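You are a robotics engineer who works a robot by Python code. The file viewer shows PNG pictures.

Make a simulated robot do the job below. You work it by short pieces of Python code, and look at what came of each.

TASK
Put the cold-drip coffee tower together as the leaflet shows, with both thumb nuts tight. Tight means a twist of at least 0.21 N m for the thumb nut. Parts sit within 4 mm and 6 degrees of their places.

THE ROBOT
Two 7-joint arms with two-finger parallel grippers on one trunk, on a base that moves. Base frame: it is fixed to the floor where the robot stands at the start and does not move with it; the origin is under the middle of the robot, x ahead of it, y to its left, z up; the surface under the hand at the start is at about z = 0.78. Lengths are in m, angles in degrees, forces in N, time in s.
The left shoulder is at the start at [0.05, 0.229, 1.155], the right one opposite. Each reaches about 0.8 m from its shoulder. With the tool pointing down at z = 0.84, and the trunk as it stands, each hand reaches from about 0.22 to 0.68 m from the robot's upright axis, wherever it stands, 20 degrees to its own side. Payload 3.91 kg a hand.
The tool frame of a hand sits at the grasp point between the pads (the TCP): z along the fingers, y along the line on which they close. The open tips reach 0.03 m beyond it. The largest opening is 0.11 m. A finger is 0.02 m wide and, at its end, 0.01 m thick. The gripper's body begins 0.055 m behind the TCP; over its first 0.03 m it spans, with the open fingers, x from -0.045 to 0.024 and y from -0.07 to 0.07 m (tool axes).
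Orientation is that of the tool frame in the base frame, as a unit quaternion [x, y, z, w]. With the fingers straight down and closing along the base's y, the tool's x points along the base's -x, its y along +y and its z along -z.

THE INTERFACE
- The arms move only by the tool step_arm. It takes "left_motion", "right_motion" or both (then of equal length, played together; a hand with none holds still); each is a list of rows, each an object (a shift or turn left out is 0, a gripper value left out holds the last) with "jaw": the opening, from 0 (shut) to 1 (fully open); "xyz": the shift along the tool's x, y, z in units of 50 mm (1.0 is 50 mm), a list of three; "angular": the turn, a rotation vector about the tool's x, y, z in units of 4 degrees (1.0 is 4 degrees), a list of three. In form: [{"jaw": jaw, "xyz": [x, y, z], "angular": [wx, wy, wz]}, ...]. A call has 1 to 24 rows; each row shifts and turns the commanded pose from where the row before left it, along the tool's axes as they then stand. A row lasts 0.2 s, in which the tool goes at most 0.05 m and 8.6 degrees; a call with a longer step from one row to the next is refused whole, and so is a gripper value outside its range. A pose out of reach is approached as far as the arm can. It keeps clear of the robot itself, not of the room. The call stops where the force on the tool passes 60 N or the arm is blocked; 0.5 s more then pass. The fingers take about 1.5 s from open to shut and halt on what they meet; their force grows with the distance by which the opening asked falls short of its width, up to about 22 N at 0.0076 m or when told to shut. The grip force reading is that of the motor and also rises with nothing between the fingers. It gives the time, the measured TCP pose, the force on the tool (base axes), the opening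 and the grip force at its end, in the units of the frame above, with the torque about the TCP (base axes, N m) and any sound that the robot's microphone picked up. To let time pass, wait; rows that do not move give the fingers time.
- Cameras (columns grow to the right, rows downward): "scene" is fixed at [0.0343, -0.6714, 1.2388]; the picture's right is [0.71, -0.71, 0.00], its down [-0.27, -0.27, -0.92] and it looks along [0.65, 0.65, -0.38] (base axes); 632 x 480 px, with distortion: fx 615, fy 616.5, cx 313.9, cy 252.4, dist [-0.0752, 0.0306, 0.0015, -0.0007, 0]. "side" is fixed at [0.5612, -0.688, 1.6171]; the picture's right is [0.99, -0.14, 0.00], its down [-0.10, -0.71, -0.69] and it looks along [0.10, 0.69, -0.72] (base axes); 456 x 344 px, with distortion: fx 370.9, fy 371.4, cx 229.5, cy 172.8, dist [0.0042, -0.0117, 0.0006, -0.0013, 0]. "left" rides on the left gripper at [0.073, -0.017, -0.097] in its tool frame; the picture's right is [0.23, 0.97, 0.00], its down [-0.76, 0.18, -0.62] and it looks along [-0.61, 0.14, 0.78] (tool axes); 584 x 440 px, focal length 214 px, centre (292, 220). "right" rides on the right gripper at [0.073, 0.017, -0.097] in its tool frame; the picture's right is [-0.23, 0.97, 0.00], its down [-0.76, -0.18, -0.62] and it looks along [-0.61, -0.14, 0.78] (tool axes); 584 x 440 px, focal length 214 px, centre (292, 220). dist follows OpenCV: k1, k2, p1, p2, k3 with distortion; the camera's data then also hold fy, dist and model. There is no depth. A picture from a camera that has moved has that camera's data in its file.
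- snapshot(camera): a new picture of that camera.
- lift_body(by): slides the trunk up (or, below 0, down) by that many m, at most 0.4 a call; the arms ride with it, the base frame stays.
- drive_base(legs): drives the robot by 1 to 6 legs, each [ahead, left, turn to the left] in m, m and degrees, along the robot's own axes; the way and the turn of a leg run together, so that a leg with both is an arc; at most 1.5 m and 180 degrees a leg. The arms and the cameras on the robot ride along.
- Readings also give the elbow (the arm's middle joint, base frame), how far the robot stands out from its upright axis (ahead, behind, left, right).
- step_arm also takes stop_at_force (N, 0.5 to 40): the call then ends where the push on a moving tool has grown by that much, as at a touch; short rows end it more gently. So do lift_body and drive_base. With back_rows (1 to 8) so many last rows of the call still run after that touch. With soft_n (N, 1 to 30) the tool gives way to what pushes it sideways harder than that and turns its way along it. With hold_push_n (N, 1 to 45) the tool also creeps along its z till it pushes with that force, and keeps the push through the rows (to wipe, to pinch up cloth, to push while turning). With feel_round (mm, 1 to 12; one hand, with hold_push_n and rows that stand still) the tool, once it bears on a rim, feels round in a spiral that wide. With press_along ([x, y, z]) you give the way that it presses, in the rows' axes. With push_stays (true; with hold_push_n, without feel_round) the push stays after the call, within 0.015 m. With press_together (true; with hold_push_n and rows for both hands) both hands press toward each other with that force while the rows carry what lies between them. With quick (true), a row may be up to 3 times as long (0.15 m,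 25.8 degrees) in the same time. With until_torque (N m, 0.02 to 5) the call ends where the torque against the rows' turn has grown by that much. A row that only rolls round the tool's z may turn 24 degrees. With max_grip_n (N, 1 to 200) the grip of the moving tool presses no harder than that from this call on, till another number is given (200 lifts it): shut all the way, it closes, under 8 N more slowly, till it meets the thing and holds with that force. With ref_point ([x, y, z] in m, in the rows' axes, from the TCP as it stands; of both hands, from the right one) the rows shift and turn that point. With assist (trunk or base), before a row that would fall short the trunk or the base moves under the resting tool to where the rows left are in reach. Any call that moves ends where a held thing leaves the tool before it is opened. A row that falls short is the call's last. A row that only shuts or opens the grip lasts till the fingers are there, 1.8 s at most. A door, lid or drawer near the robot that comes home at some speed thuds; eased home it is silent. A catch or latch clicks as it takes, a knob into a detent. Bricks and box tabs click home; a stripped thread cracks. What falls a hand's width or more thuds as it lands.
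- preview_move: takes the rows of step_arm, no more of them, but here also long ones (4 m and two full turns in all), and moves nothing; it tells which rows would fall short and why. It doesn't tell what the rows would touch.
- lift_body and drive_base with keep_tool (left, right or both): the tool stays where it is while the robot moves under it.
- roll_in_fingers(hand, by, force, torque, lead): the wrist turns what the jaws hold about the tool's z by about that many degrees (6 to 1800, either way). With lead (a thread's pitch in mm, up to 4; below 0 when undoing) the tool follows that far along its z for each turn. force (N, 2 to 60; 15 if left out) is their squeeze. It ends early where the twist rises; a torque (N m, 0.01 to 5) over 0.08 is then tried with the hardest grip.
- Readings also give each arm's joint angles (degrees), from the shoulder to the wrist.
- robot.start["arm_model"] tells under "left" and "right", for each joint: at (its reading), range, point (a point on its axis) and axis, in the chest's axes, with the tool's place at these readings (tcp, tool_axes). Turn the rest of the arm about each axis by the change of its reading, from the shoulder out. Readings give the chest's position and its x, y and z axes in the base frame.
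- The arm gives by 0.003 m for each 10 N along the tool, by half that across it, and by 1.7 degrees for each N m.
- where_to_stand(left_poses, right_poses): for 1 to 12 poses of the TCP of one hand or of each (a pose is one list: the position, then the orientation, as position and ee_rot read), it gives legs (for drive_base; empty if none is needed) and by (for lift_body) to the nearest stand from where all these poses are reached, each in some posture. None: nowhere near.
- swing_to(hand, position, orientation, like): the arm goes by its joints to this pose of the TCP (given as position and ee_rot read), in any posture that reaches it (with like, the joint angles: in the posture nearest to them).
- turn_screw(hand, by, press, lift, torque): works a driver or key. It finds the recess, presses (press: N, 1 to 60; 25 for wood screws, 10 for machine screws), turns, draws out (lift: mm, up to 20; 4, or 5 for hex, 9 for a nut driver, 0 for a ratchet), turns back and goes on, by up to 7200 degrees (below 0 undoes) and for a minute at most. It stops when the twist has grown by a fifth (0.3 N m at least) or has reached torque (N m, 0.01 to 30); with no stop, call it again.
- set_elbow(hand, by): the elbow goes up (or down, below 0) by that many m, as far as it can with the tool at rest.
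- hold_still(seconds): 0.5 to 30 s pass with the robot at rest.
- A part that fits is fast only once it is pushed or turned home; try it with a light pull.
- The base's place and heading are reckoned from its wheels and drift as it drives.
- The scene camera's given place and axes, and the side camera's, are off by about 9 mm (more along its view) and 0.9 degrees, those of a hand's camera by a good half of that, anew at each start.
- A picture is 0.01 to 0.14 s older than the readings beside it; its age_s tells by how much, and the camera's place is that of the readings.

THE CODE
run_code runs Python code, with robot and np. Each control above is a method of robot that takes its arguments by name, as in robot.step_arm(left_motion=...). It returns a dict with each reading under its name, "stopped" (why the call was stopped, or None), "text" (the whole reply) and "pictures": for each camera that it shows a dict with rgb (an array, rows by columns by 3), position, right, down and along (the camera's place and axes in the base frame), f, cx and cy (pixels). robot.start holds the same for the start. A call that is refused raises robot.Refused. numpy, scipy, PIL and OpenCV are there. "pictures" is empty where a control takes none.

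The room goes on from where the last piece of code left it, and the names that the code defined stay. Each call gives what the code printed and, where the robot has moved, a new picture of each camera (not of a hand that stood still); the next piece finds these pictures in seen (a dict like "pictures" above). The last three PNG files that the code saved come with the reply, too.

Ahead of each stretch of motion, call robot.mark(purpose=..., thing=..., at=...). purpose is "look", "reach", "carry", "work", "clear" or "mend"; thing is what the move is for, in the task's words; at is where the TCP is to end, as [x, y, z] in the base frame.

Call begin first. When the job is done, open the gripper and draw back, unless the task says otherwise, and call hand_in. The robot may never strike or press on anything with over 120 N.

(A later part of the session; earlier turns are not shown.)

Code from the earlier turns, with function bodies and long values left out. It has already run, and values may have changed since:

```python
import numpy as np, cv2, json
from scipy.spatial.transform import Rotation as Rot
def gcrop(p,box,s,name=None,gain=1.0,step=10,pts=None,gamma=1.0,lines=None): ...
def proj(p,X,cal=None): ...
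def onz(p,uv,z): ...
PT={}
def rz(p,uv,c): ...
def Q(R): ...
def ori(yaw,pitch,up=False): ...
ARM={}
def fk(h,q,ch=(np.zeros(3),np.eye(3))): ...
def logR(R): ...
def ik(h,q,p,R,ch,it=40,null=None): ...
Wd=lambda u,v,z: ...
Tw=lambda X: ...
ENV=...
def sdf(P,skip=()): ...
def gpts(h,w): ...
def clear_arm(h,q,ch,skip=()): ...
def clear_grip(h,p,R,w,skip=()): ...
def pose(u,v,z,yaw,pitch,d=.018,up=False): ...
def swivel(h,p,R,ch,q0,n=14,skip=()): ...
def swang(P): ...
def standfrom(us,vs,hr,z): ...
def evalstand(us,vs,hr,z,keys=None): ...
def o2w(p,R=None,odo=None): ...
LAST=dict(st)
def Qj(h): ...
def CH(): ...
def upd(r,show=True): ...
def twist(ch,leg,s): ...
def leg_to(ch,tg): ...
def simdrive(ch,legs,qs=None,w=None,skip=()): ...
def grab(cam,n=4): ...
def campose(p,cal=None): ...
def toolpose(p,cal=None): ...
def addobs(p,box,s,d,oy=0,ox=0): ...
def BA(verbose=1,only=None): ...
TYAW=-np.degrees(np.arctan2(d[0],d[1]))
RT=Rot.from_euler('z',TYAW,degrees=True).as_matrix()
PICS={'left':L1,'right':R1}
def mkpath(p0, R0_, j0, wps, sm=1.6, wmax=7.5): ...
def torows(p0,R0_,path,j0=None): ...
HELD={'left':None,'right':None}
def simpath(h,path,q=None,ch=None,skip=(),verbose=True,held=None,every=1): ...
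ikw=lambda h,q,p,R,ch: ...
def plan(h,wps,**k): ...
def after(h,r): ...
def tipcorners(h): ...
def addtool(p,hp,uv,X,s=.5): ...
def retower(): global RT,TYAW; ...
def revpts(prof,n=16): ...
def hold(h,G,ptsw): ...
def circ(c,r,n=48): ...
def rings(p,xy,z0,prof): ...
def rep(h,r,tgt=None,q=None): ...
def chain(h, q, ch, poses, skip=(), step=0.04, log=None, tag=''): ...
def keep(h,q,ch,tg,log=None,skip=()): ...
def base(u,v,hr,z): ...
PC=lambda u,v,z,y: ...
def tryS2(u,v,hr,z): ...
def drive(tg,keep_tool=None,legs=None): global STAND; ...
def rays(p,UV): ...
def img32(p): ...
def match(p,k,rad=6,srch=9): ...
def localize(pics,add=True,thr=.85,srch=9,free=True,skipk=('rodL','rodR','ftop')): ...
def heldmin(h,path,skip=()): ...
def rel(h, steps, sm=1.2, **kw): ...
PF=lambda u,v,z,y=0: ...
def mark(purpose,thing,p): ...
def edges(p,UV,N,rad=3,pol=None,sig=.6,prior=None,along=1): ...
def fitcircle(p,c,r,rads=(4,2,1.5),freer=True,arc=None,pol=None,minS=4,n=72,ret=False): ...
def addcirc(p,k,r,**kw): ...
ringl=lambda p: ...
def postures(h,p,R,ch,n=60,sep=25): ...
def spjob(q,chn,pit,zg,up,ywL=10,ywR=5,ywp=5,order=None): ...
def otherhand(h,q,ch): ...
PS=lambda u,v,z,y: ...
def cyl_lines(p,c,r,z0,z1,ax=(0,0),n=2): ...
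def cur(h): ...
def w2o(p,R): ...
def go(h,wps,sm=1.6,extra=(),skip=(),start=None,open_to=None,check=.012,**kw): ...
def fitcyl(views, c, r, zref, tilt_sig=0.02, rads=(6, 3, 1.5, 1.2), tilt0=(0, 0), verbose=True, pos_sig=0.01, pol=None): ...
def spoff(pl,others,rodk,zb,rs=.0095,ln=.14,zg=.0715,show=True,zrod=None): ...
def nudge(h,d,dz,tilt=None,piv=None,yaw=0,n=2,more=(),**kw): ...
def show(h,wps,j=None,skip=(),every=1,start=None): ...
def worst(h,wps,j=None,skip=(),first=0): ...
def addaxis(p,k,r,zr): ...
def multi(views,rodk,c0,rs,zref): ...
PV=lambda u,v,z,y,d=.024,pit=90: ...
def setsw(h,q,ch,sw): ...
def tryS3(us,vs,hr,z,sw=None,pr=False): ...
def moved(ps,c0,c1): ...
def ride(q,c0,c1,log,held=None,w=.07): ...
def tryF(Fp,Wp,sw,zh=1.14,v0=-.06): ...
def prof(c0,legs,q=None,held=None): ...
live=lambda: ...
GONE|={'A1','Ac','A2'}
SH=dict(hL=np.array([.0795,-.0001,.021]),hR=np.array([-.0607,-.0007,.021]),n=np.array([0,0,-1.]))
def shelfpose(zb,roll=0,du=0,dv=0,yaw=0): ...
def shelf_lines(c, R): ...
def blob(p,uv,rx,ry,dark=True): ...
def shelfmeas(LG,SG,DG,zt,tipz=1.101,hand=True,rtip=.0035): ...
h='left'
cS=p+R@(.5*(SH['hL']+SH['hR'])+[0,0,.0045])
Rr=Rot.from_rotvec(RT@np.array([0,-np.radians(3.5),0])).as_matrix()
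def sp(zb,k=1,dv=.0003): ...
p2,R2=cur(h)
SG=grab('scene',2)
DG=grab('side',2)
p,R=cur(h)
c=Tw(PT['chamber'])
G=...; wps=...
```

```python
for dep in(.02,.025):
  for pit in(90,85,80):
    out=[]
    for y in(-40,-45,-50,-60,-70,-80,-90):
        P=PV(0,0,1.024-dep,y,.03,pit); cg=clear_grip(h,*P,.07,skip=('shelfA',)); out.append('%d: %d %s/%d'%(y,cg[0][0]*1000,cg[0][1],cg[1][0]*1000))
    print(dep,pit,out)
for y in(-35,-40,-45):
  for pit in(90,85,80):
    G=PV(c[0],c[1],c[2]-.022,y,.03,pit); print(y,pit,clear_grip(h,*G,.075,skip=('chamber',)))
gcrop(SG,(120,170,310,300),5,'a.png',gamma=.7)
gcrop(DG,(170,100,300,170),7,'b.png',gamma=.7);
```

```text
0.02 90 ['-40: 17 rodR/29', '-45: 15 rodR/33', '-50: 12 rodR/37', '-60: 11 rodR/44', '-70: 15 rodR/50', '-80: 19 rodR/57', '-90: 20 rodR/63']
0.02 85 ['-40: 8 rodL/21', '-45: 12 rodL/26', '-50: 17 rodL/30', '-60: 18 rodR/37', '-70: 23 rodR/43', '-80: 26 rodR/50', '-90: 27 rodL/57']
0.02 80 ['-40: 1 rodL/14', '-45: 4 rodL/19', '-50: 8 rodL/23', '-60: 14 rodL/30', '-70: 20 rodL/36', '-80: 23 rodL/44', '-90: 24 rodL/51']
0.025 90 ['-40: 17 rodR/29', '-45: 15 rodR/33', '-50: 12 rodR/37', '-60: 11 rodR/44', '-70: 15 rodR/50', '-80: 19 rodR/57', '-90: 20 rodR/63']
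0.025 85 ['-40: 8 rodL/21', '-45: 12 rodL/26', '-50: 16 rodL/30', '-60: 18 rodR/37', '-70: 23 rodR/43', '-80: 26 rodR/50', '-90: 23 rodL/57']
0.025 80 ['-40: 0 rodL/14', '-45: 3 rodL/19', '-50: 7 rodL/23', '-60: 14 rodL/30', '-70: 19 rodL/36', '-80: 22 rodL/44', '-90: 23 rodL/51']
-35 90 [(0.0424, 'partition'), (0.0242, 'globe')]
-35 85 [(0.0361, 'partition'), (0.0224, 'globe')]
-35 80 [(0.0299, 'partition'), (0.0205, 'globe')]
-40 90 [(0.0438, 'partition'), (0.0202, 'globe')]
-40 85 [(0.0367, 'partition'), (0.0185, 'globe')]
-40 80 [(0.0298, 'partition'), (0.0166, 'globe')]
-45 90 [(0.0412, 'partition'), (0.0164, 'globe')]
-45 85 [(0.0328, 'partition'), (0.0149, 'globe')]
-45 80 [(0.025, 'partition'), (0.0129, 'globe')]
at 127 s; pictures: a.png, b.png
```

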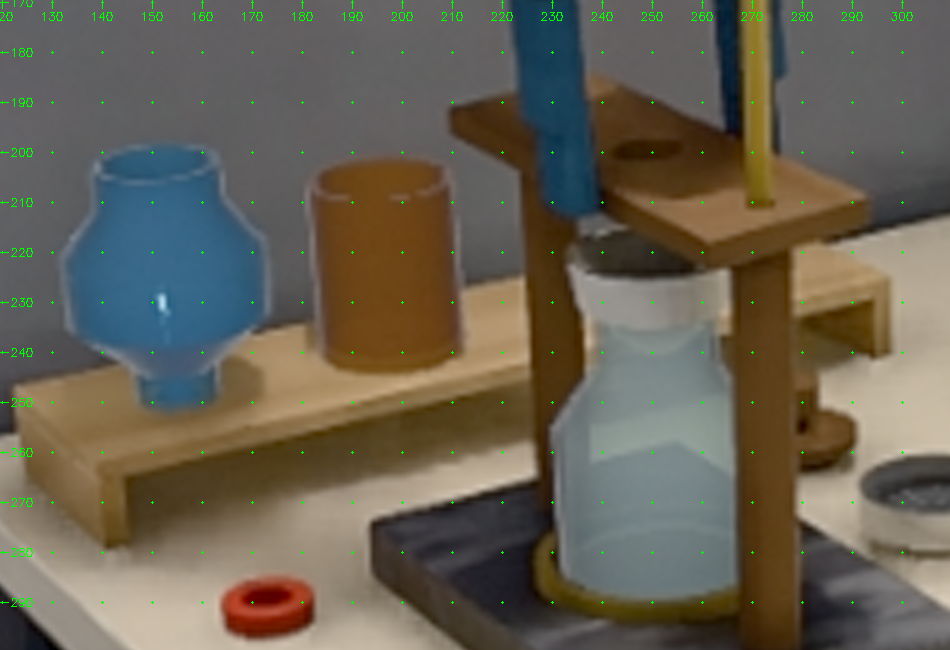

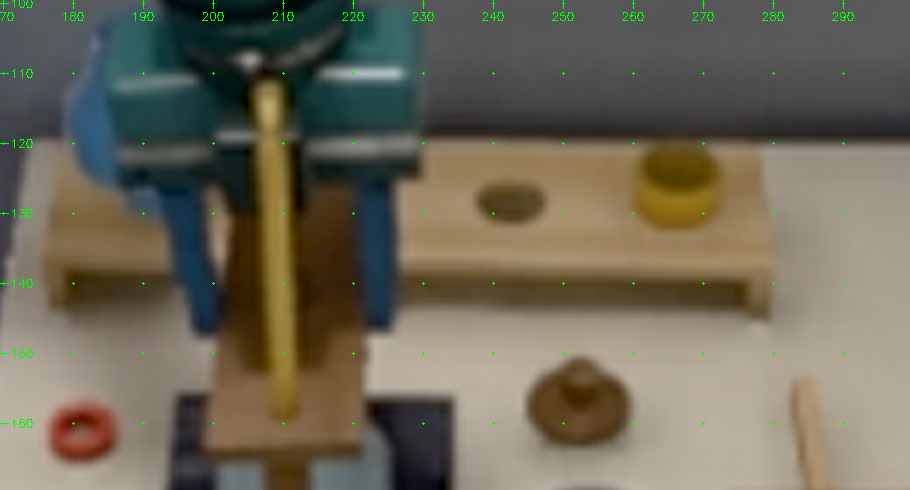

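```python
p,R=cur(h); YC=-40
HOV=PV(c[0],c[1],c[2]+.03,YC,.03,90)
up=p.copy(); up[2]=1.075
mid=PV(0,.10,1.05,-80,.03,89)
mid2=PV(0.003,.17,1.03,-55,.03,90)
wps=[(p+[0,0,.03],R,None,.025),(up,R,None,.04),(*mid,None,.04),(*mid2,.08,.04),(*HOV,.08,.03)]
worst(h,wps,j=.068,first=2)
mark('clear','lower shelf',up)
r=go(h,wps[:2],open_to=.068,sm=1.2) if False else None
# one flowing call: the mark names where it ends
mark('reach','amber chamber',PV(c[0],c[1],c[2]-.023,YC,.03,90)[0])
r=go(h,wps,open_to=.068,skip=('shelfA',))
LG=grab('left',3); SG=grab('scene',3); DG=grab('side',3)
```

```text
15 rows {'arm': (0.021, 'rodR', 1), 'body': (0.011, 'rodR', 1), 'joint': (24.012, 'j3', 15), 'ik': (-0.0, '', 15), 'other': (0.296, '', 3), 'fing': (0.03, 'rodL', 6)} end q [ 102   79 -123   77   97  -70  -34]
stopped: None | t 130.5 | at [0.0074 0.2223 0.9467] miss [2.  1.  0.7] deg [ 0.27 -0.02 -0.  ]
 q [ 100.1   79.2 -121.1   77.5   96.5  -69.9  -33.5] sim [ 102.   79. -123.   77.   97.  -70.  -34.] sw 18 clear 0.038 partition chest z 1.2353
 F [-0.1 -0.2 -0.6] T [-0.    0.01 -0.05] w 0.0804 gf 0.0 {'stops so far': 1}
at 131 s; pictures: scene, left, side
```

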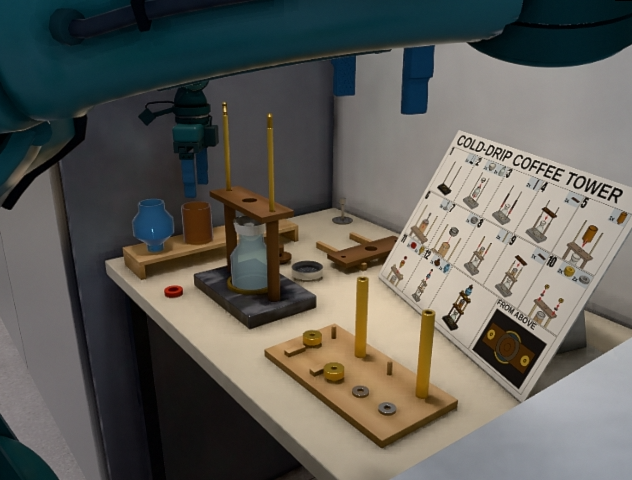

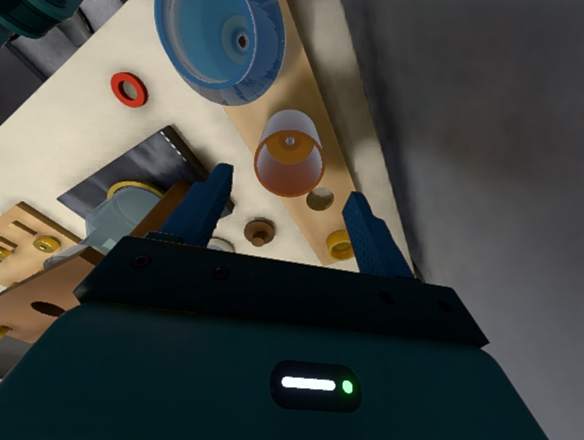

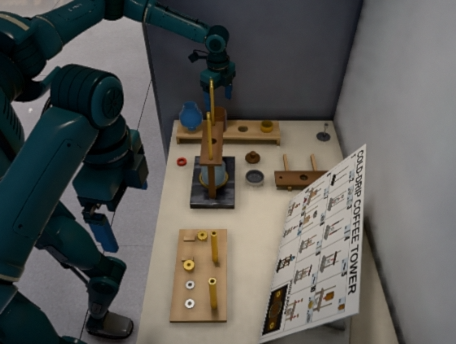

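```python
PICS[h]=LG
cc,rr=fitcircle(LG,PT['chamber'],.0285,rads=(4,2.5,1.5))
gcrop(LG,(240,95,345,210),8,'a.png',gamma=.7,step=0,lines=[proj(LG,circ(cc,rr))])
hs=Wd(0,0,.953)
for q in(SG,DG):
    uv=proj(q,hs); print(q['cam'],uv)
uvS=blob(SG,proj(SG,hs),11,4.5); print(uvS, Tw(onz(SG,uvS,.953)), rz(SG,uvS,hs))
gcrop(SG,(200,175,310,235),9,'b.png',gamma=.7,step=0,lines=[proj(SG,L) for L in shelf_lines(hs,RT@np.array([[0,1,0],[-1,0,0],[0,0,1.]]).T)])
gcrop(LG,(140,0,300,115),6,'c.png',gamma=.7,step=10,lines=[proj(LG,circ(PT['globe'],.023))]);
```

```text
circle [0.0032 0.2219 0.886 ] moved mm [-2.3  0.6] r 0.0288 inl 71/72
scene [248.629  200.0552]
side [211.4918 140.6157]
[249.1512 199.8735] [0.0012 0.0004 0.953 ] [0.0009 0.9533]
at 131 s; pictures: a.png, b.png, c.png
```

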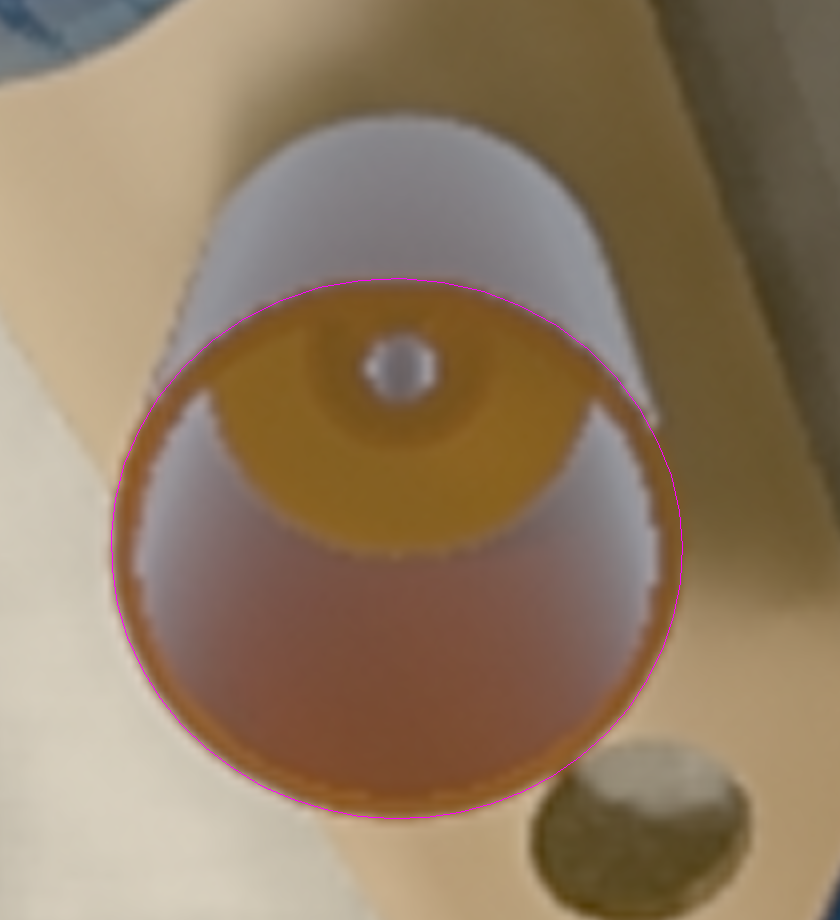

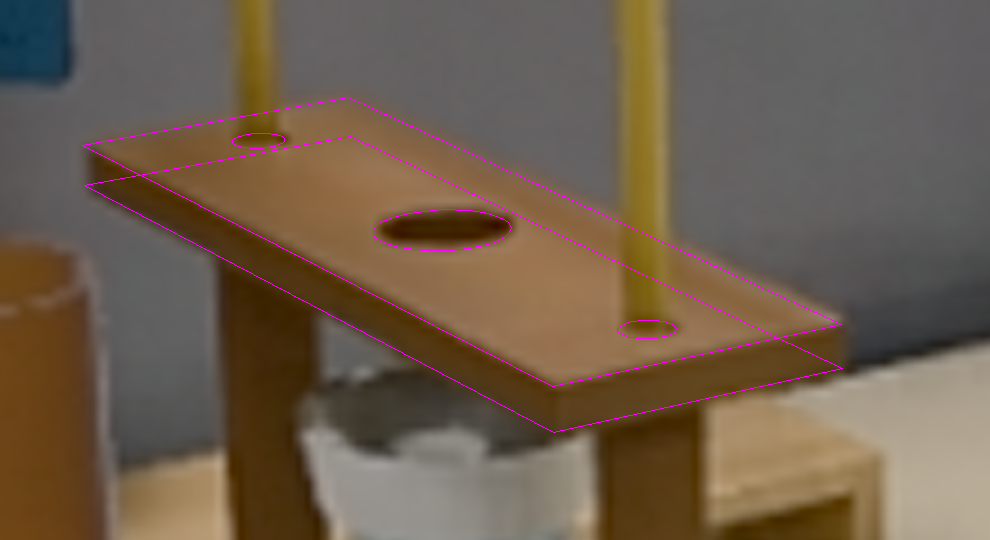

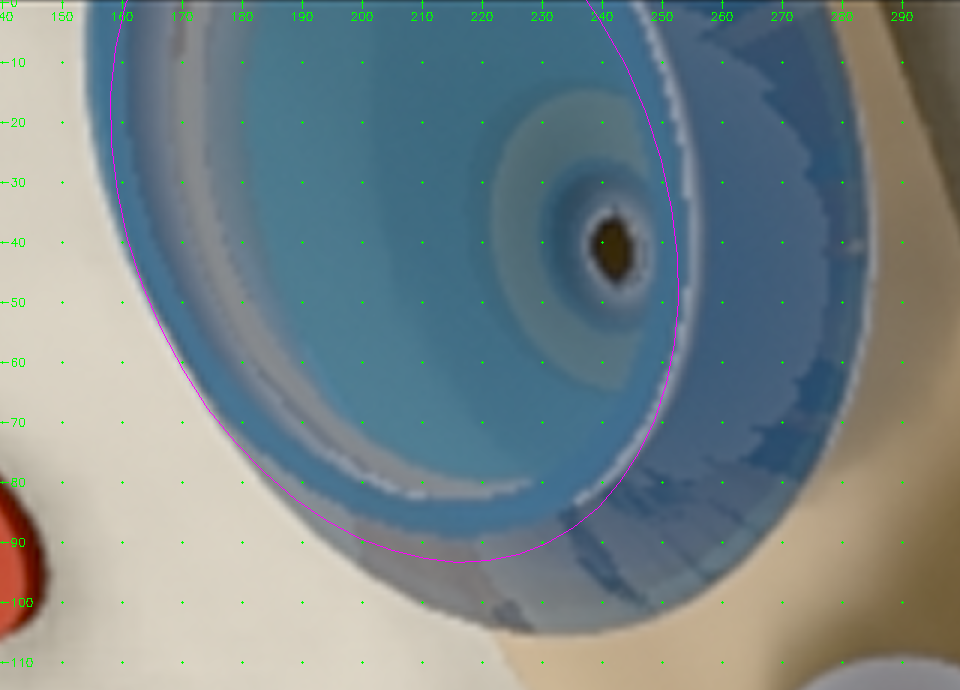

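```python
t,Rt=toolpose(LG); p,R=cur(h); print('pic-cur',np.round((t-p)@RT*1000,2))
cg=Tw(cc+(p-t))
GCH=PV(cg[0],cg[1],cg[2]-.023,YC,.03,90)
pre=PV(cg[0],cg[1],cg[2]+.008,YC,.03,90)
wps=[(*pre,.076,.02),(*GCH,.076,.018)]
worst(h,wps,skip=('chamber',))
r=go(h,wps,extra=[{'jaw':0.0}],skip=('chamber',),max_grip_n=16,sm=1.3)
LG=grab('left',2); PICS[h]=LG
cc2,rr2=fitcircle(LG,cc,.0288,rads=(4,2.5,1.5)); t,Rt=toolpose(LG); print('rim in tool',np.round((cc2-t)@Rt*1000,1))
gcrop(LG,(200,80,390,260),5,'a.png',gamma=.7,step=0,lines=[proj(LG,circ(cc2,rr2))]);
```

```text
pic-cur [1.4  0.34 1.05]
5 rows {'arm': (0.038, 'partition', 1), 'body': (0.041, 'globe_n', 5), 'fing': (0.017, 'globe', 5), 'joint': (23.167, 'j3', 5), 'ik': (-0.0, '', 5), 'other': (0.342, '', 1)} end q [  93   76 -124   74  100  -60  -35]
stopped: None | t 133.3 | at [0.0027 0.2215 0.8927] miss [ 0.9 -0.   0.7] deg [ 0.2  -0.04 -0.06]
 q [  91.5   76.1 -122.2   74.2   99.3  -60.7  -34.6] sim [  93.   76. -124.   74.  100.  -60.  -35.] sw 26 clear 0.039 partition chest z 1.2353
 F [ 0.2 -0.4  0.2] T [-0.03  0.02  0.01] w 0.0567 gf 12.8 {'stops so far': 1}
  circle [0.0034 0.2207 0.886 ] moved mm [ 0.2 -1.2] r 0.0288 inl 66/72
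rim in tool [-0.4 -0.2  6.7]
at 133 s; pictures: scene, left, side, a.png
```

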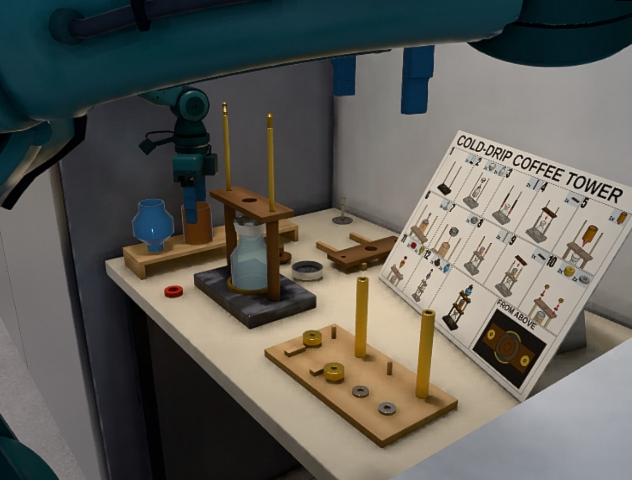

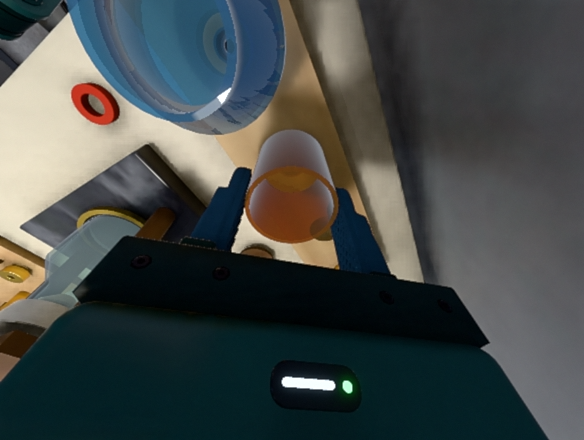

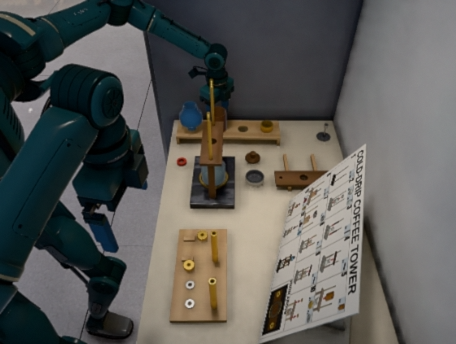

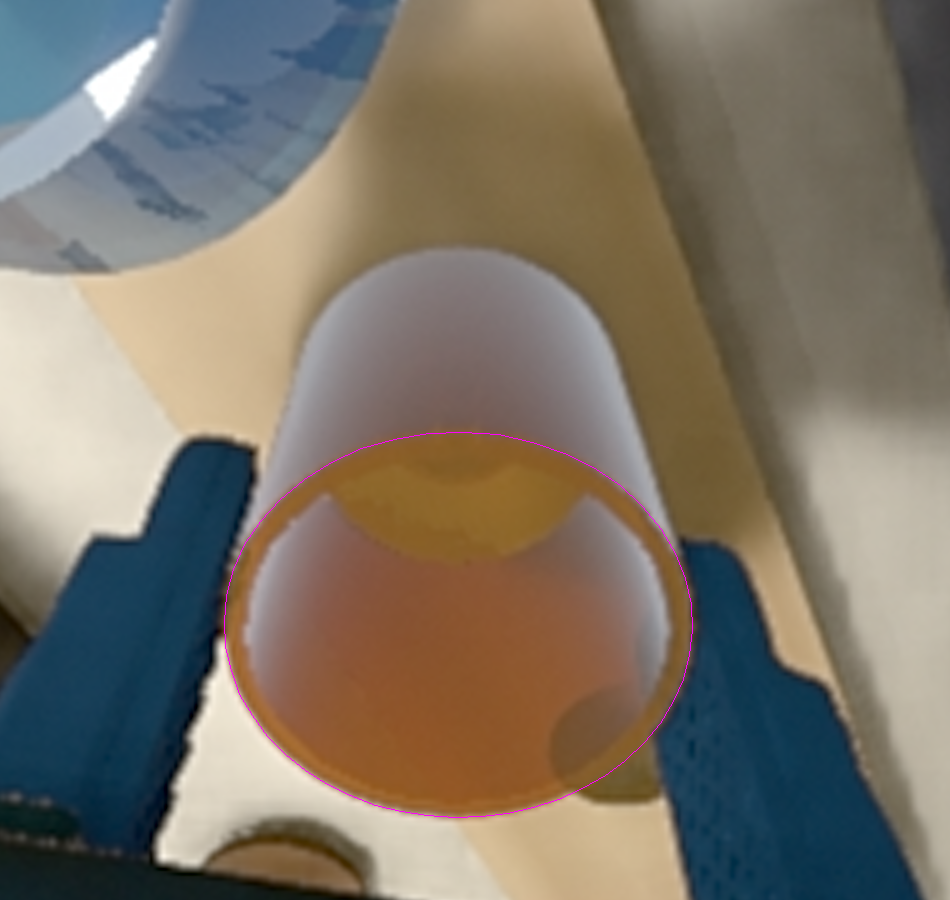

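```python
t,Rt=toolpose(LG); CHT=(cc2-t)@Rt; CHN=Rt.T@np.array([0,0,1.])
HELD[h]=(revpts([(.029,0),(.029,-.07),(.011,-.07),(.011,-.10)])+cc2-t)@Rt
ENV.pop('chamber',None); GONE.add('chamber')
def carry(u,v,ztop,yaw,T,N,pit=90):
    # tool pose that puts the held point T (tool axes) at (u,v,ztop) with the held axis N upright
    R=ori(yaw+TYAW,pit); n=R@N; w=np.cross(n,[0,0,1.]); R=Rot.from_rotvec(w/np.linalg.norm(w)*np.arcsin(np.linalg.norm(w))).as_matrix()@R if np.linalg.norm(w)>1e-9 else R
    return Wd(u,v,ztop)-R@T,R
p,R=cur(h); CC=lambda u,v,z,y=YC: carry(u,v,z,y,CHT,CHN)
for s in(-1,1):
    wps=[(p+[0,0,.04],R,None,.02),(*CC(.003+s*.012,.19,1.0),None,.04),(*CC(s*.058,.11,1.066),None,.04),(*CC(s*.058,.035,1.07),None,.035),(*CC(0,0,1.062),None,.025)]
    worst(h,wps,first=3)
s=-1
wps=[(p+[0,0,.04],R,None,.02),(*CC(.003+s*.012,.19,1.0),None,.04),(*CC(s*.058,.11,1.066),None,.04),(*CC(s*.058,.035,1.07),None,.035),(*CC(0,0,1.062),None,.025)]
show(h,wps);
```

```text
14 rows {'arm': (0.038, 'partition', 10), 'body': (0.025, 'rodL', 13), 'joint': (21.635, 'j6', 8), 'ik': (-0.0, '', 14), 'other': (0.304, '', 14), 'fing': (0.013, 'rodL', 12), 'held': (0.008, 'shelfA', 14)} end q [ 110   67 -110  104   97  -86    6]
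14 rows {'arm': (0.037, 'partition', 5), 'body': (0.018, 'rodL', 7), 'joint': (25.022, 'j3', 1), 'ik': (-0.0, '', 14), 'other': (0.304, '', 14), 'fing': (0.019, 'rodL', 8), 'held': (0.008, 'shelfA', 14)} end q [ 111   67 -112  104   97  -86    6]
 1 [0.002 0.222 0.898] [  92   77 -122   75   99  -62  -34] sw  24 el [-0.26  0.23  1.23] arm 0.039 partition body 0.044 partition fing 0.019 globe held -0.014 rack  
 2 [0.002 0.222 0.915] [  95   78 -121   77   98  -65  -34] sw  22 el [-0.27  0.23  1.23] arm 0.038 partition body 0.044 partition fing 0.019 globe held -0.007 rack  
 3 [0.001 0.218 0.938] [  98   80 -120   79   96  -69  -32] sw  18 el [-0.28  0.24  1.24] arm 0.038 partition body 0.047 partition fing 0.032 globe held 0.016 rack  
 4 [-0.004  0.206  0.97 ] [ 103   83 -118   84   93  -75  -29] sw  12 el [-0.29  0.24  1.24] arm 0.038 partition body 0.060 partition fing 0.048 globe_n held 0.018 globe  
 5 [-0.011  0.189  1.003] [ 107   85 -116   90   91  -81  -25] sw   7 el [-0.3   0.24  1.24] arm 0.039 partition body 0.062 rodL fing 0.069 shelfA held 0.032 globe_n  
 6 [-0.025  0.165  1.027] [ 109   87 -114   97   90  -86  -20] sw   3 el [-0.31  0.25  1.24] arm 0.042 partition body 0.039 rodL fing 0.062 shelfA held 0.048 globe_n  
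 7 [-0.041  0.139  1.049] [ 112   88 -112  104   91  -90  -14] sw   0 el [-0.32  0.25  1.24] arm 0.048 partition body 0.026 rodL fing 0.059 rodL held 0.030 shelfA  
 8 [-0.054  0.111  1.068] [ 114   88 -110  110   92  -93   -9] sw  -1 el [-0.32  0.25  1.24] arm 0.049 partition body 0.030 rodL fing 0.058 rodL held 0.025 shelfA  
 9 [-0.058  0.079  1.074] [ 114   86 -110  113   93  -93   -2] sw   0 el [-0.31  0.25  1.25] arm 0.043 partition body 0.030 rodL fing 0.037 rodL held 0.023 shelfA  
10 [-0.057  0.048  1.076] [ 113   82 -110  115   94  -92    3] sw   0 el [-0.29  0.24  1.25] arm 0.038 partition body 0.029 rodL fing 0.018 rodL held 0.023 shelfA  
11 [-0.045  0.027  1.075] [ 113   77 -110  114   95  -90    6] sw   2 el [-0.27  0.23  1.26] arm 0.038 partition body 0.028 rodL fing 0.015 rodL held 0.015 shelfA  
12 [-0.024  0.015  1.072] [ 111   72 -110  110   96  -88    6] sw   4 el [-0.25  0.22  1.27] arm 0.046 partition body 0.026 rodL fing 0.013 rodL held 0.012 shelfA  
13 [-0.006  0.004  1.07 ] [ 110   68 -110  106   97  -87    6] sw   6 el [-0.23  0.2   1.27] arm 0.057 partition body 0.025 rodL fing 0.025 rodL held 0.009 shelfA  
14 [-0.     0.     1.069] [ 110   67 -110  104   97  -86    6] sw   7 el [-0.22  0.2   1.28] arm 0.061 partition body 0.028 rodL fing 0.031 rodL held 0.008 shelfA
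at 133 s; pictures: none, as the robot has not moved
```

```python
wps=[(p+[0,0,.04],R,None,.02),(*CC(-.009,.19,1.0),None,.04),(*CC(-.06,.11,1.066),None,.04),(*CC(-.06,.015,1.07),None,.035),(*CC(0,0,1.062),None,.025)]
worst(h,wps,first=3)
mark('carry','amber chamber',CC(0,0,1.023)[0])
r=go(h,wps)
LG=grab('left',3); SG=grab('scene',3); DG=grab('side',3); PICS[h]=LG
t,Rt=toolpose(LG); ctop=t+Rt@CHT; print(Tw(ctop))
cc3,rr3=fitcircle(LG,ctop,.0288,rads=(3,2,1.5)); print('rim in tool',np.round((cc3-t)@Rt*1000,1))
gcrop(SG,(205,100,300,225),7,'a.png',gamma=.7,step=10,lines=rings(SG,ctop[:2],ctop[2],[(.0288,0),(.0288,-.07)]))
gcrop(DG,(185,85,240,165),10,'b.png',gamma=.7,step=10,lines=rings(DG,ctop[:2],ctop[2],[(.0288,0),(.0288,-.07)]));
```

```text
14 rows {'arm': (0.037, 'partition', 10), 'body': (0.025, 'rodL', 13), 'joint': (21.287, 'j6', 8), 'ik': (-0.0, '', 14), 'other': (0.304, '', 14), 'fing': (0.021, 'rodL', 12), 'held': (0.008, 'shelfA', 14)} end q [ 110   67 -110  104   97  -86    6]
stopped: None | t 136.5 | at [-0.0002 -0.0002  1.0688] miss [-0.1 -0.5  0.1] deg [ 0.05 -0.07 -0.01]
 q [ 110.2   66.9 -109.7  104.6   97.   -87.2    6. ] sim [ 110.   67. -110.  104.   97.  -86.    6.] sw 7 clear 0.061 partition chest z 1.2306
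 F [-0.7  0.8 -1.5] T [ 0.   -0.01  0.  ] w 0.0567 gf 13.5 {'stops so far': 1}
[ 0.0006 -0.0004  1.0617]
  circle [ 0.0006 -0.0005  1.0617] moved mm [-0. -0.] r 0.0288 inl 69/72
rim in tool [-0.4 -0.2  6.7]
at 137 s; pictures: scene, left, side, a.png, b.png
```

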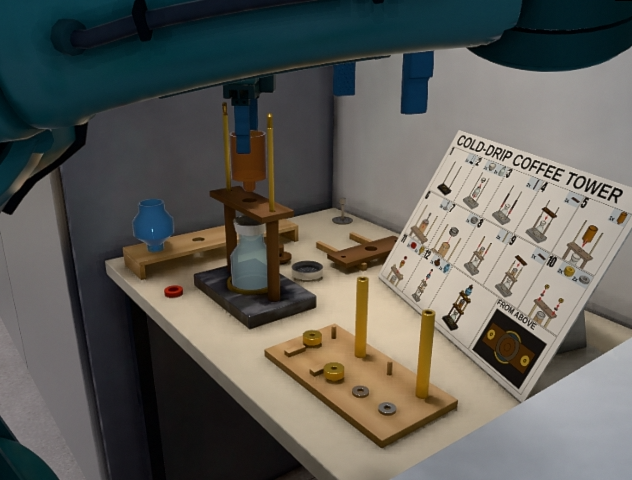

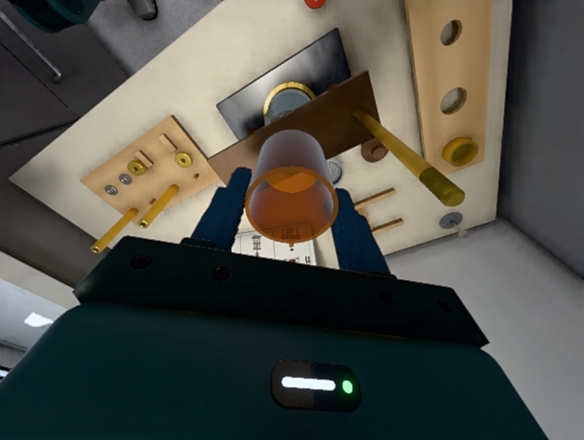

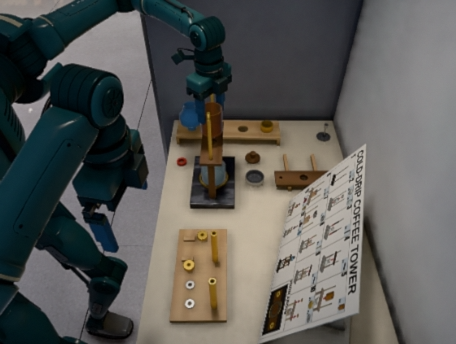

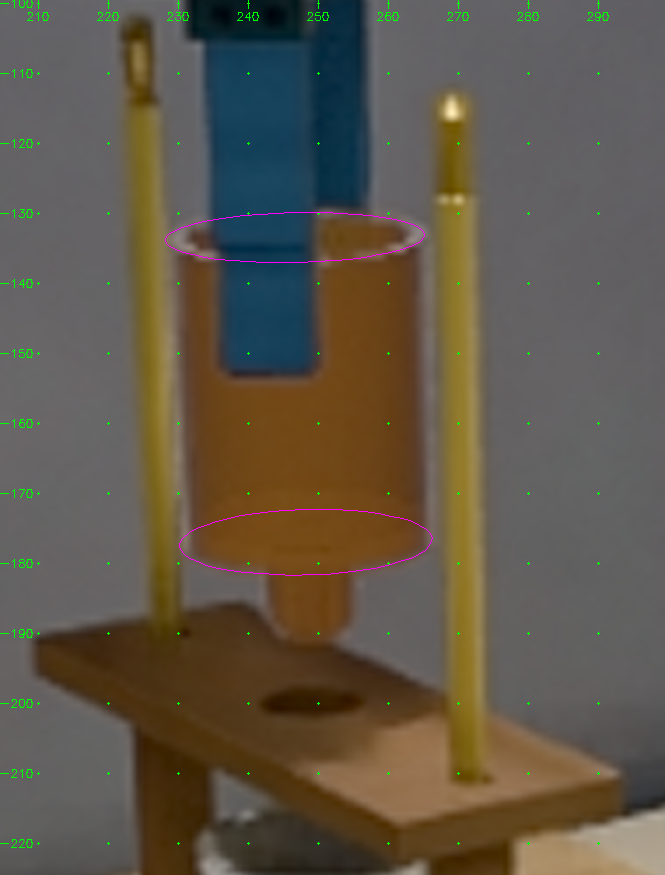

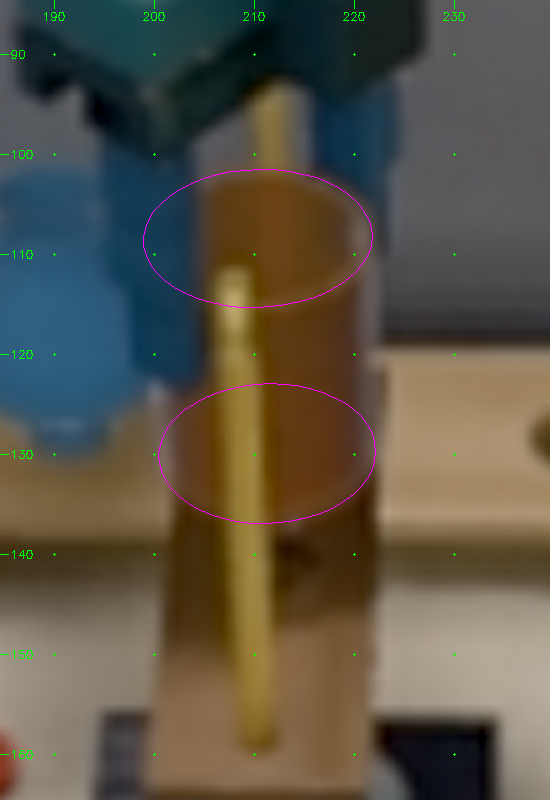

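```python
r=nudge(h,[0,.0003],-.01,n=1,more=[(-.034,.008)],stop_at_force=4)
LG=grab('left',2); SG=grab('scene',2); PICS[h]=LG
t,Rt=toolpose(LG); ctop=t+Rt@CHT; print(Tw(ctop))
gcrop(SG,(205,120,300,245),7,'a.png',gamma=.7,step=10,lines=rings(SG,ctop[:2],ctop[2],[(.0288,0),(.0288,-.07)]));
```

```text
stopped: stopped in row 7 (left hand): the force on the tool changed by as much as was asked; the commanded pose now lies on the row's line, as far along as the tool got | t 139.0 | at [0.0002 0.0004 1.0308] miss [ 0.4 -0.1  6. ] deg [ 0.07 -0.08 -0.07]
 q [ 105.3   67.  -110.8  104.5   93.9  -82.3    6. ] sim [ 106.   67. -112.  105.   94.  -81.    6.] sw 9 clear 0.044 rodL chest z 1.2306
 F [-0.3  0.4  0.4] T [0.02 0.01 0.01] w 0.0567 gf 13.3 {'stops so far': 1, 'stopped in row 7 (left hand)': "the force on the tool changed by as much as was asked; the commanded pose now lies on the row's line, as far along as the tool got"}
[ 0.0004 -0.0005  1.0241]
at 139 s; pictures: scene, left, side, a.png
```

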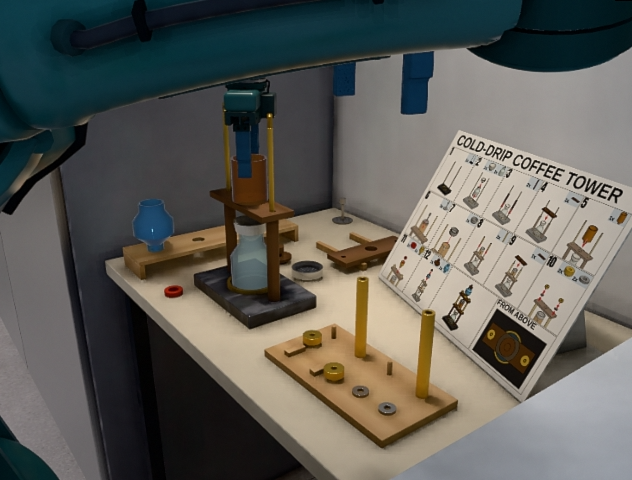

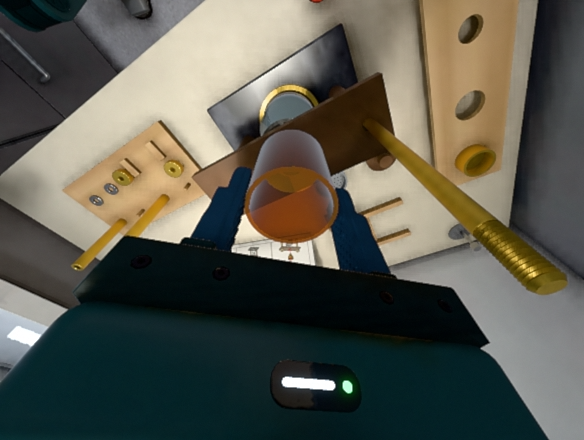

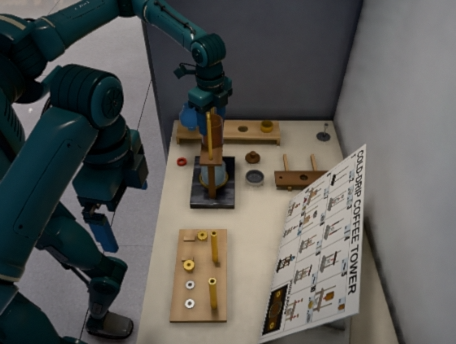

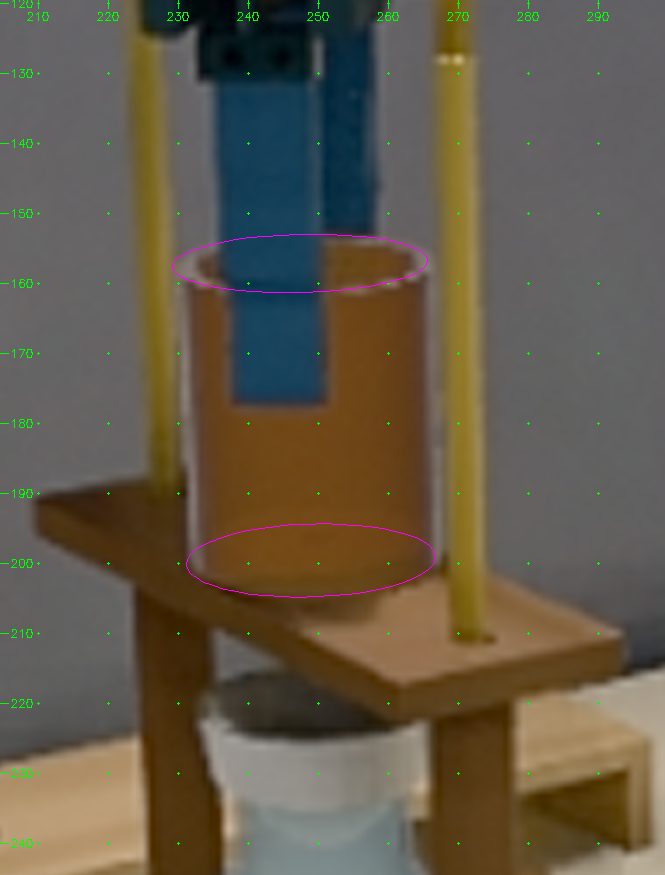

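```python
ENV['chamb2']=('c',0,0,.029,.953,1.0245)
ft=Tw(PT['ftop']); print(ft, CH()[0][2], Tw(CH()[0]))
import time; t0=time.time()
q0=Qj(h); lo,hi=ARM[h]['rng'].T; print(lo,hi)
res_=[]
for us,vs,hr in[(-.25,.002,-19),(-.235,.04,-28),(-.22,.06,-35),(-.21,.07,-42),(-.2,.09,-45),(-.19,.1,-52),(-.21,.11,-42)]:
  for z in(1.23,1.15,1.08):
    ch=standfrom(us,vs,hr,z); best=[]
    for pit in(90,84,78):
      for y in(-30,0,30):
        P=PV(ft[0],ft[1],ft[2]-.011,y,.03,pit)
        q=q0.copy(); p0,R0_,_,_=fk(h,q,ch)
        for s in np.linspace(0,1,8)[1:]:
            q,e=ik(h,q,p0+(P[0]-p0)*s,Rot.from_rotvec(logR(P[1]@R0_.T)*s).as_matrix()@R0_,ch,10)
        if e<.001:
            ca=clear_arm(h,q,ch); cg=min(clear_grip(h,*P,.035,skip=('filter',))); m=np.minimum(q-lo,hi-q)
            best.append((pit,y,int(ca[0]*1000),ca[1][:4],int(cg[0]*1000),int(m.min()),int(q[3])))
    print(us,vs,hr,z,'base',np.round(Tw(ch[0])[:2],3),best[:6])
print(time.time()-t0)
```

```text
[0.3708 0.2245 0.8351] 1.2306 [-0.4898 -0.2665  1.2306]
[ -66.  -23. -147.    2. -164. -115. -172.] [170. 147. 147. 144. 164. 115. 172.]
-0.25 0.002 -19 1.23 base [-0.372 -0.198] []
-0.25 0.002 -19 1.15 base [-0.372 -0.198] []
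-0.25 0.002 -19 1.08 base [-0.372 -0.198] []
-0.235 0.04 -28 1.23 base [-0.387 -0.139] []
-0.235 0.04 -28 1.15 base [-0.387 -0.139] [(78, 0, 31, 'rodL', 25, 27, 29), (78, 30, 25, 'rodL', 13, 28, 30)]
-0.235 0.04 -28 1.08 base [-0.387 -0.139] [(84, 0, -9, 'rodL', 15, 5, 7), (84, 30, -13, 'rodL', 5, 5, 7), (78, -30, 18, 'part', 13, 23, 25), (78, 0, 40, 'part', 25, 35, 37), (78, 30, 33, 'rodL', 13, 35, 37)]
-0.22 0.06 -35 1.23 base [-0.392 -0.099] [(78, -30, 19, 'part', 13, 5, 7), (78, 0, 40, 'part', 25, 27, 29), (78, 30, 42, 'wall', 13, 27, 29)]
-0.22 0.06 -35 1.15 base [-0.392 -0.099] [(84, -30, 22, 'rodL', 5, 19, 21), (84, 0, 31, 'wall', 15, 27, 29), (84, 30, 28, 'rodL', 5, 27, 29), (78, -30, 17, 'part', 13, 33, 36), (78, 0, 26, 'part', 25, 31, 44), (78, 30, 36, 'part', 13, 30, 44)]
-0.22 0.06 -35 1.08 base [-0.392 -0.099] [(84, -30, 28, 'wall', 5, 29, 31), (84, 0, 30, 'wall', 15, 34, 36), (84, 30, 28, 'wall', 5, 33, 36), (78, -30, 17, 'part', 13, 34, 42), (78, 0, 13, 'part', 25, 33, 49), (78, 30, 23, 'part', 13, 32, 49)]
-0.21 0.07 -42 1.23 base [-0.4   -0.067] [(84, 0, 30, 'wall', 15, 17, 19), (84, 30, 28, 'wall', 5, 17, 19), (78, -30, 18, 'part', 13, 23, 29), (78, 0, 38, 'part', 25, 26, 38), (78, 30, 42, 'wall', 13, 26, 38)]
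-0.21 0.07 -42 1.15 base [-0.4   -0.067] [(90, -30, 7, 'wall', -2, 12, 14), (90, 0, 7, 'wall', 6, 12, 14), (90, 30, 7, 'wall', -2, 12, 14), (84, -30, 28, 'wall', 5, 29, 34), (84, 0, 30, 'wall', 15, 28, 38), (84, 30, 28, 'wall', 5, 28, 38)]
-0.21 0.07 -42 1.08 base [-0.4   -0.067] [(90, -30, 9, 'wall', -2, 25, 27), (90, 0, 9, 'wall', 6, 25, 27), (90, 30, 9, 'wall', -2, 25, 27), (84, -30, 23, 'part', 5, 32, 40), (84, 0, 20, 'part', 15, 32, 44), (84, 30, 25, 'part', 5, 31, 44)]
-0.2 0.09 -45 1.23 base [-0.397 -0.037] [(84, -30, 28, 'wall', 5, 27, 29), (84, 0, 30, 'wall', 15, 26, 34), (84, 30, 28, 'wall', 5, 26, 34), (78, -30, 15, 'part', 13, 24, 40), (78, 0, 11, 'part', 25, 22, 47), (78, 30, 22, 'part', 13, 23, 47)]
-0.2 0.09 -45 1.15 base [-0.397 -0.037] [(90, -30, 9, 'wall', -2, 28, 33), (90, 0, 9, 'wall', 6, 28, 33), (90, 30, 9, 'wall', -2, 28, 33), (84, -30, 5, 'part', 5, 26, 44), (84, 0, 3, 'part', 15, 26, 47), (84, 30, 9, 'part', 5, 26, 47)]
-0.2 0.09 -45 1.08 base [-0.397 -0.037] [(90, -30, 8, 'wall', -2, 31, 39), (90, 0, 8, 'wall', 6, 31, 39), (90, 30, 8, 'wall', -2, 31, 39), (84, -30, -7, 'part', 5, 32, 49), (84, 0, -9, 'part', 15, 32, 52), (84, 30, -3, 'part', 5, 31, 52)]
-0.19 0.1 -52 1.23 base [-0.401 -0.002] [(90, -30, 9, 'wall', -2, 21, 25), (90, 0, 9, 'wall', 6, 21, 25), (90, 30, 9, 'wall', -2, 21, 25), (84, -30, 23, 'part', 5, 16, 39), (84, 0, 20, 'part', 15, 16, 42), (84, 30, 26, 'part', 5, 17, 42)]
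-0.19 0.1 -52 1.15 base [-0.401 -0.002] [(90, -30, 8, 'wall', -2, 22, 41), (90, 0, 8, 'wall', 6, 22, 41), (90, 30, 8, 'wall', -2, 22, 41), (84, -30, -15, 'part', 5, 21, 50), (84, 0, -16, 'part', 15, 22, 53), (84, 30, -10, 'part', 5, 22, 53)]
-0.19 0.1 -52 1.08 base [-0.401 -0.002] [(90, -30, -1, 'part', -2, 31, 46), (90, 0, -1, 'part', 6, 30, 46), (90, 30, -1, 'part', -2, 30, 46), (84, -30, -25, 'part', 5, 32, 55), (84, 0, -26, 'part', 15, 32, 57), (84, 30, -21, 'part', 5, 32, 57)]
-0.21 0.11 -42 1.23 base [-0.4   -0.027] [(84, -30, 28, 'wall', 5, 22, 24), (84, 0, 31, 'wall', 15, 28, 30), (84, 30, 28, 'wall', 5, 27, 29), (78, -30, 7, 'part', 13, 30, 37), (78, 0, 4, 'part', 25, 27, 44), (78, 30, 17, 'part', 13, 27, 43)]
-0.21 0.11 -42 1.15 base [-0.4   -0.027] [(90, -30, 9, 'wall', -2, 26, 28), (90, 0, 9, 'wall', 6, 26, 28), (90, 30, 9, 'wall', -2, 26, 28), (84, -30, 1, 'part', 5, 30, 41), (84, 0, 0, 'part', 15, 29, 44), (84, 30, 6, 'part', 5, 29, 44)]
-0.21 0.11 -42 1.08 base [-0.4   -0.027] [(90, -30, 8, 'wall', -2, 33, 35), (90, 0, 8, 'wall', 6, 33, 35), (90, 30, 8, 'wall', -2, 32, 35), (84, -30, -12, 'part', 5, 33, 46), (84, 0, -13, 'part', 15, 32, 49), (84, 30, -7, 'part', 5, 32, 49)]
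3.495100259780884
at 139 s; pictures: none, as the robot has not moved
```

```python
WK=CH(); q0=Qj(h)
def filt_round(st_,pit=80,ride_pose=None,sw=None,verbose=True):
    log=[]; ch=WK; F=standfrom(*st_,WK[0][2])
    rp=ride_pose or PV(0,0,1.125,-35,.03,85)
    q,*_=chain(h,q0,ch,[PV(0,0,1.05,YC,.03,90),rp],log=log,tag='up')
    ride(q,ch,F,log)
    if sw is not None: q=setsw(h,q,F,sw)
    H1=PV(.33,.19,1.0,0,.024,pit); H2=PV(ft[0],ft[1],ft[2]+.04,0,.024,pit); G=PV(ft[0],ft[1],ft[2]-.006,0,.024,pit)
    q,*_=chain(h,q,F,[H1,H2,G],log=log,tag='fetch'); qg=q.copy()
    back=moved(PV(0,0,1.17,-60,.024,pit),WK,F)
    q,*_=chain(h,q,F,[H2,H1,back],log=log,tag='back')
    ride(q,F,WK,log)
    q,*_=chain(h,q,WK,[PV(0,0,1.09,-80,.024,pit),PV(0,0,1.005,-80,.024,pit)],log=log,tag='place')
    print(st_,'base',np.round(Tw(F[0])[:2],3),' '.join(log),np.round(qg).astype(int),np.round(q).astype(int),'back',np.round(Tw(back[0]),3))
for st_ in[(-.22,.06,-35),(-.215,.06,-38),(-.21,.06,-38),(-.21,.07,-42),(-.205,.05,-40)]: filt_round(st_)
```

```text
(-0.22, 0.06, -35) base [-0.392 -0.099] up[56 part|19 j6|sw0] ride{'arm': (32, 'parti'), 'hand': (31, 'rodR'), 'cam': (220, ''), 'r': (155, 'self')} fetch[-18 part|17 j4|sw38] back[-21 part|19 j6|sw-3] ride{'arm': (25, 'parti'), 'hand': (70, 'rodR'), 'cam': (220, ''), 'r': (155, 'self')} place[24 rodL|22 j6|sw7] [  67   57 -111   20  127  -56   -9] [ 106   72 -112  105   99  -75  -40] back [ 0.164 -0.061  1.194]
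(-0.215, 0.06, -38) base [-0.395 -0.09 ] up[56 part|19 j6|sw0] ride{'arm': (38, 'parti'), 'hand': (30, 'rodR'), 'cam': (211, ''), 'r': (155, 'self')} fetch[-19 part|20 j6|sw41] back[-23 part|19 j6|sw-3] ride{'arm': (31, 'parti'), 'hand': (69, 'rodR'), 'cam': (211, ''), 'r': (155, 'self')} place[24 rodL|22 j6|sw7] [  68   63 -115   26  129  -53   -6] [ 106   72 -112  105  100  -75  -40] back [ 0.162 -0.081  1.194]
(-0.21, 0.06, -38) base [-0.39 -0.09] up[56 part|19 j6|sw0] ride{'arm': (37, 'parti'), 'hand': (30, 'rodR'), 'cam': (213, ''), 'r': (155, 'self')} fetch[-22 part|20 j6|sw42] back[-25 part|19 j6|sw-3] ride{'arm': (31, 'parti'), 'hand': (69, 'rodR'), 'cam': (213, ''), 'r': (155, 'self')} place[24 rodL|22 j6|sw7] [  70   65 -117   30  128  -52   -4] [ 106   72 -112  105   99  -75  -40] back [ 0.167 -0.081  1.194]
(-0.21, 0.07, -42) base [-0.4   -0.067] up[56 part|19 j6|sw0] ride{'arm': (38, 'parti'), 'hand': (29, 'rodR'), 'cam': (204, ''), 'r': (155, 'self')} fetch[-29 part|20 j6|sw45] back[-32 part|19 j6|sw-3] ride{'arm': (32, 'parti'), 'hand': (68, 'rodR'), 'cam': (204, ''), 'r': (155, 'self')} place[24 rodL|22 j6|sw8] [  72   68 -121   33  131  -50   -3] [ 107   72 -113  105  100  -75  -40] back [ 0.156 -0.097  1.194]
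(-0.205, 0.05, -40) base [-0.391 -0.093] up[56 part|19 j6|sw0] ride{'arm': (44, 'parti'), 'hand': (29, 'rodR'), 'cam': (204, ''), 'r': (155, 'self')} fetch[-17 part|20 j6|sw46] back[-20 part|19 j6|sw-2] ride{'arm': (38, 'parti'), 'hand': (67, 'rodR'), 'cam': (204, ''), 'r': (155, 'self')} place[24 rodL|22 j6|sw8] [  71   68 -121   32  132  -50   -6] [ 107   72 -113  105  100  -74  -40] back [ 0.167 -0.104  1.194]
at 139 s; pictures: none, as the robot has not moved
```

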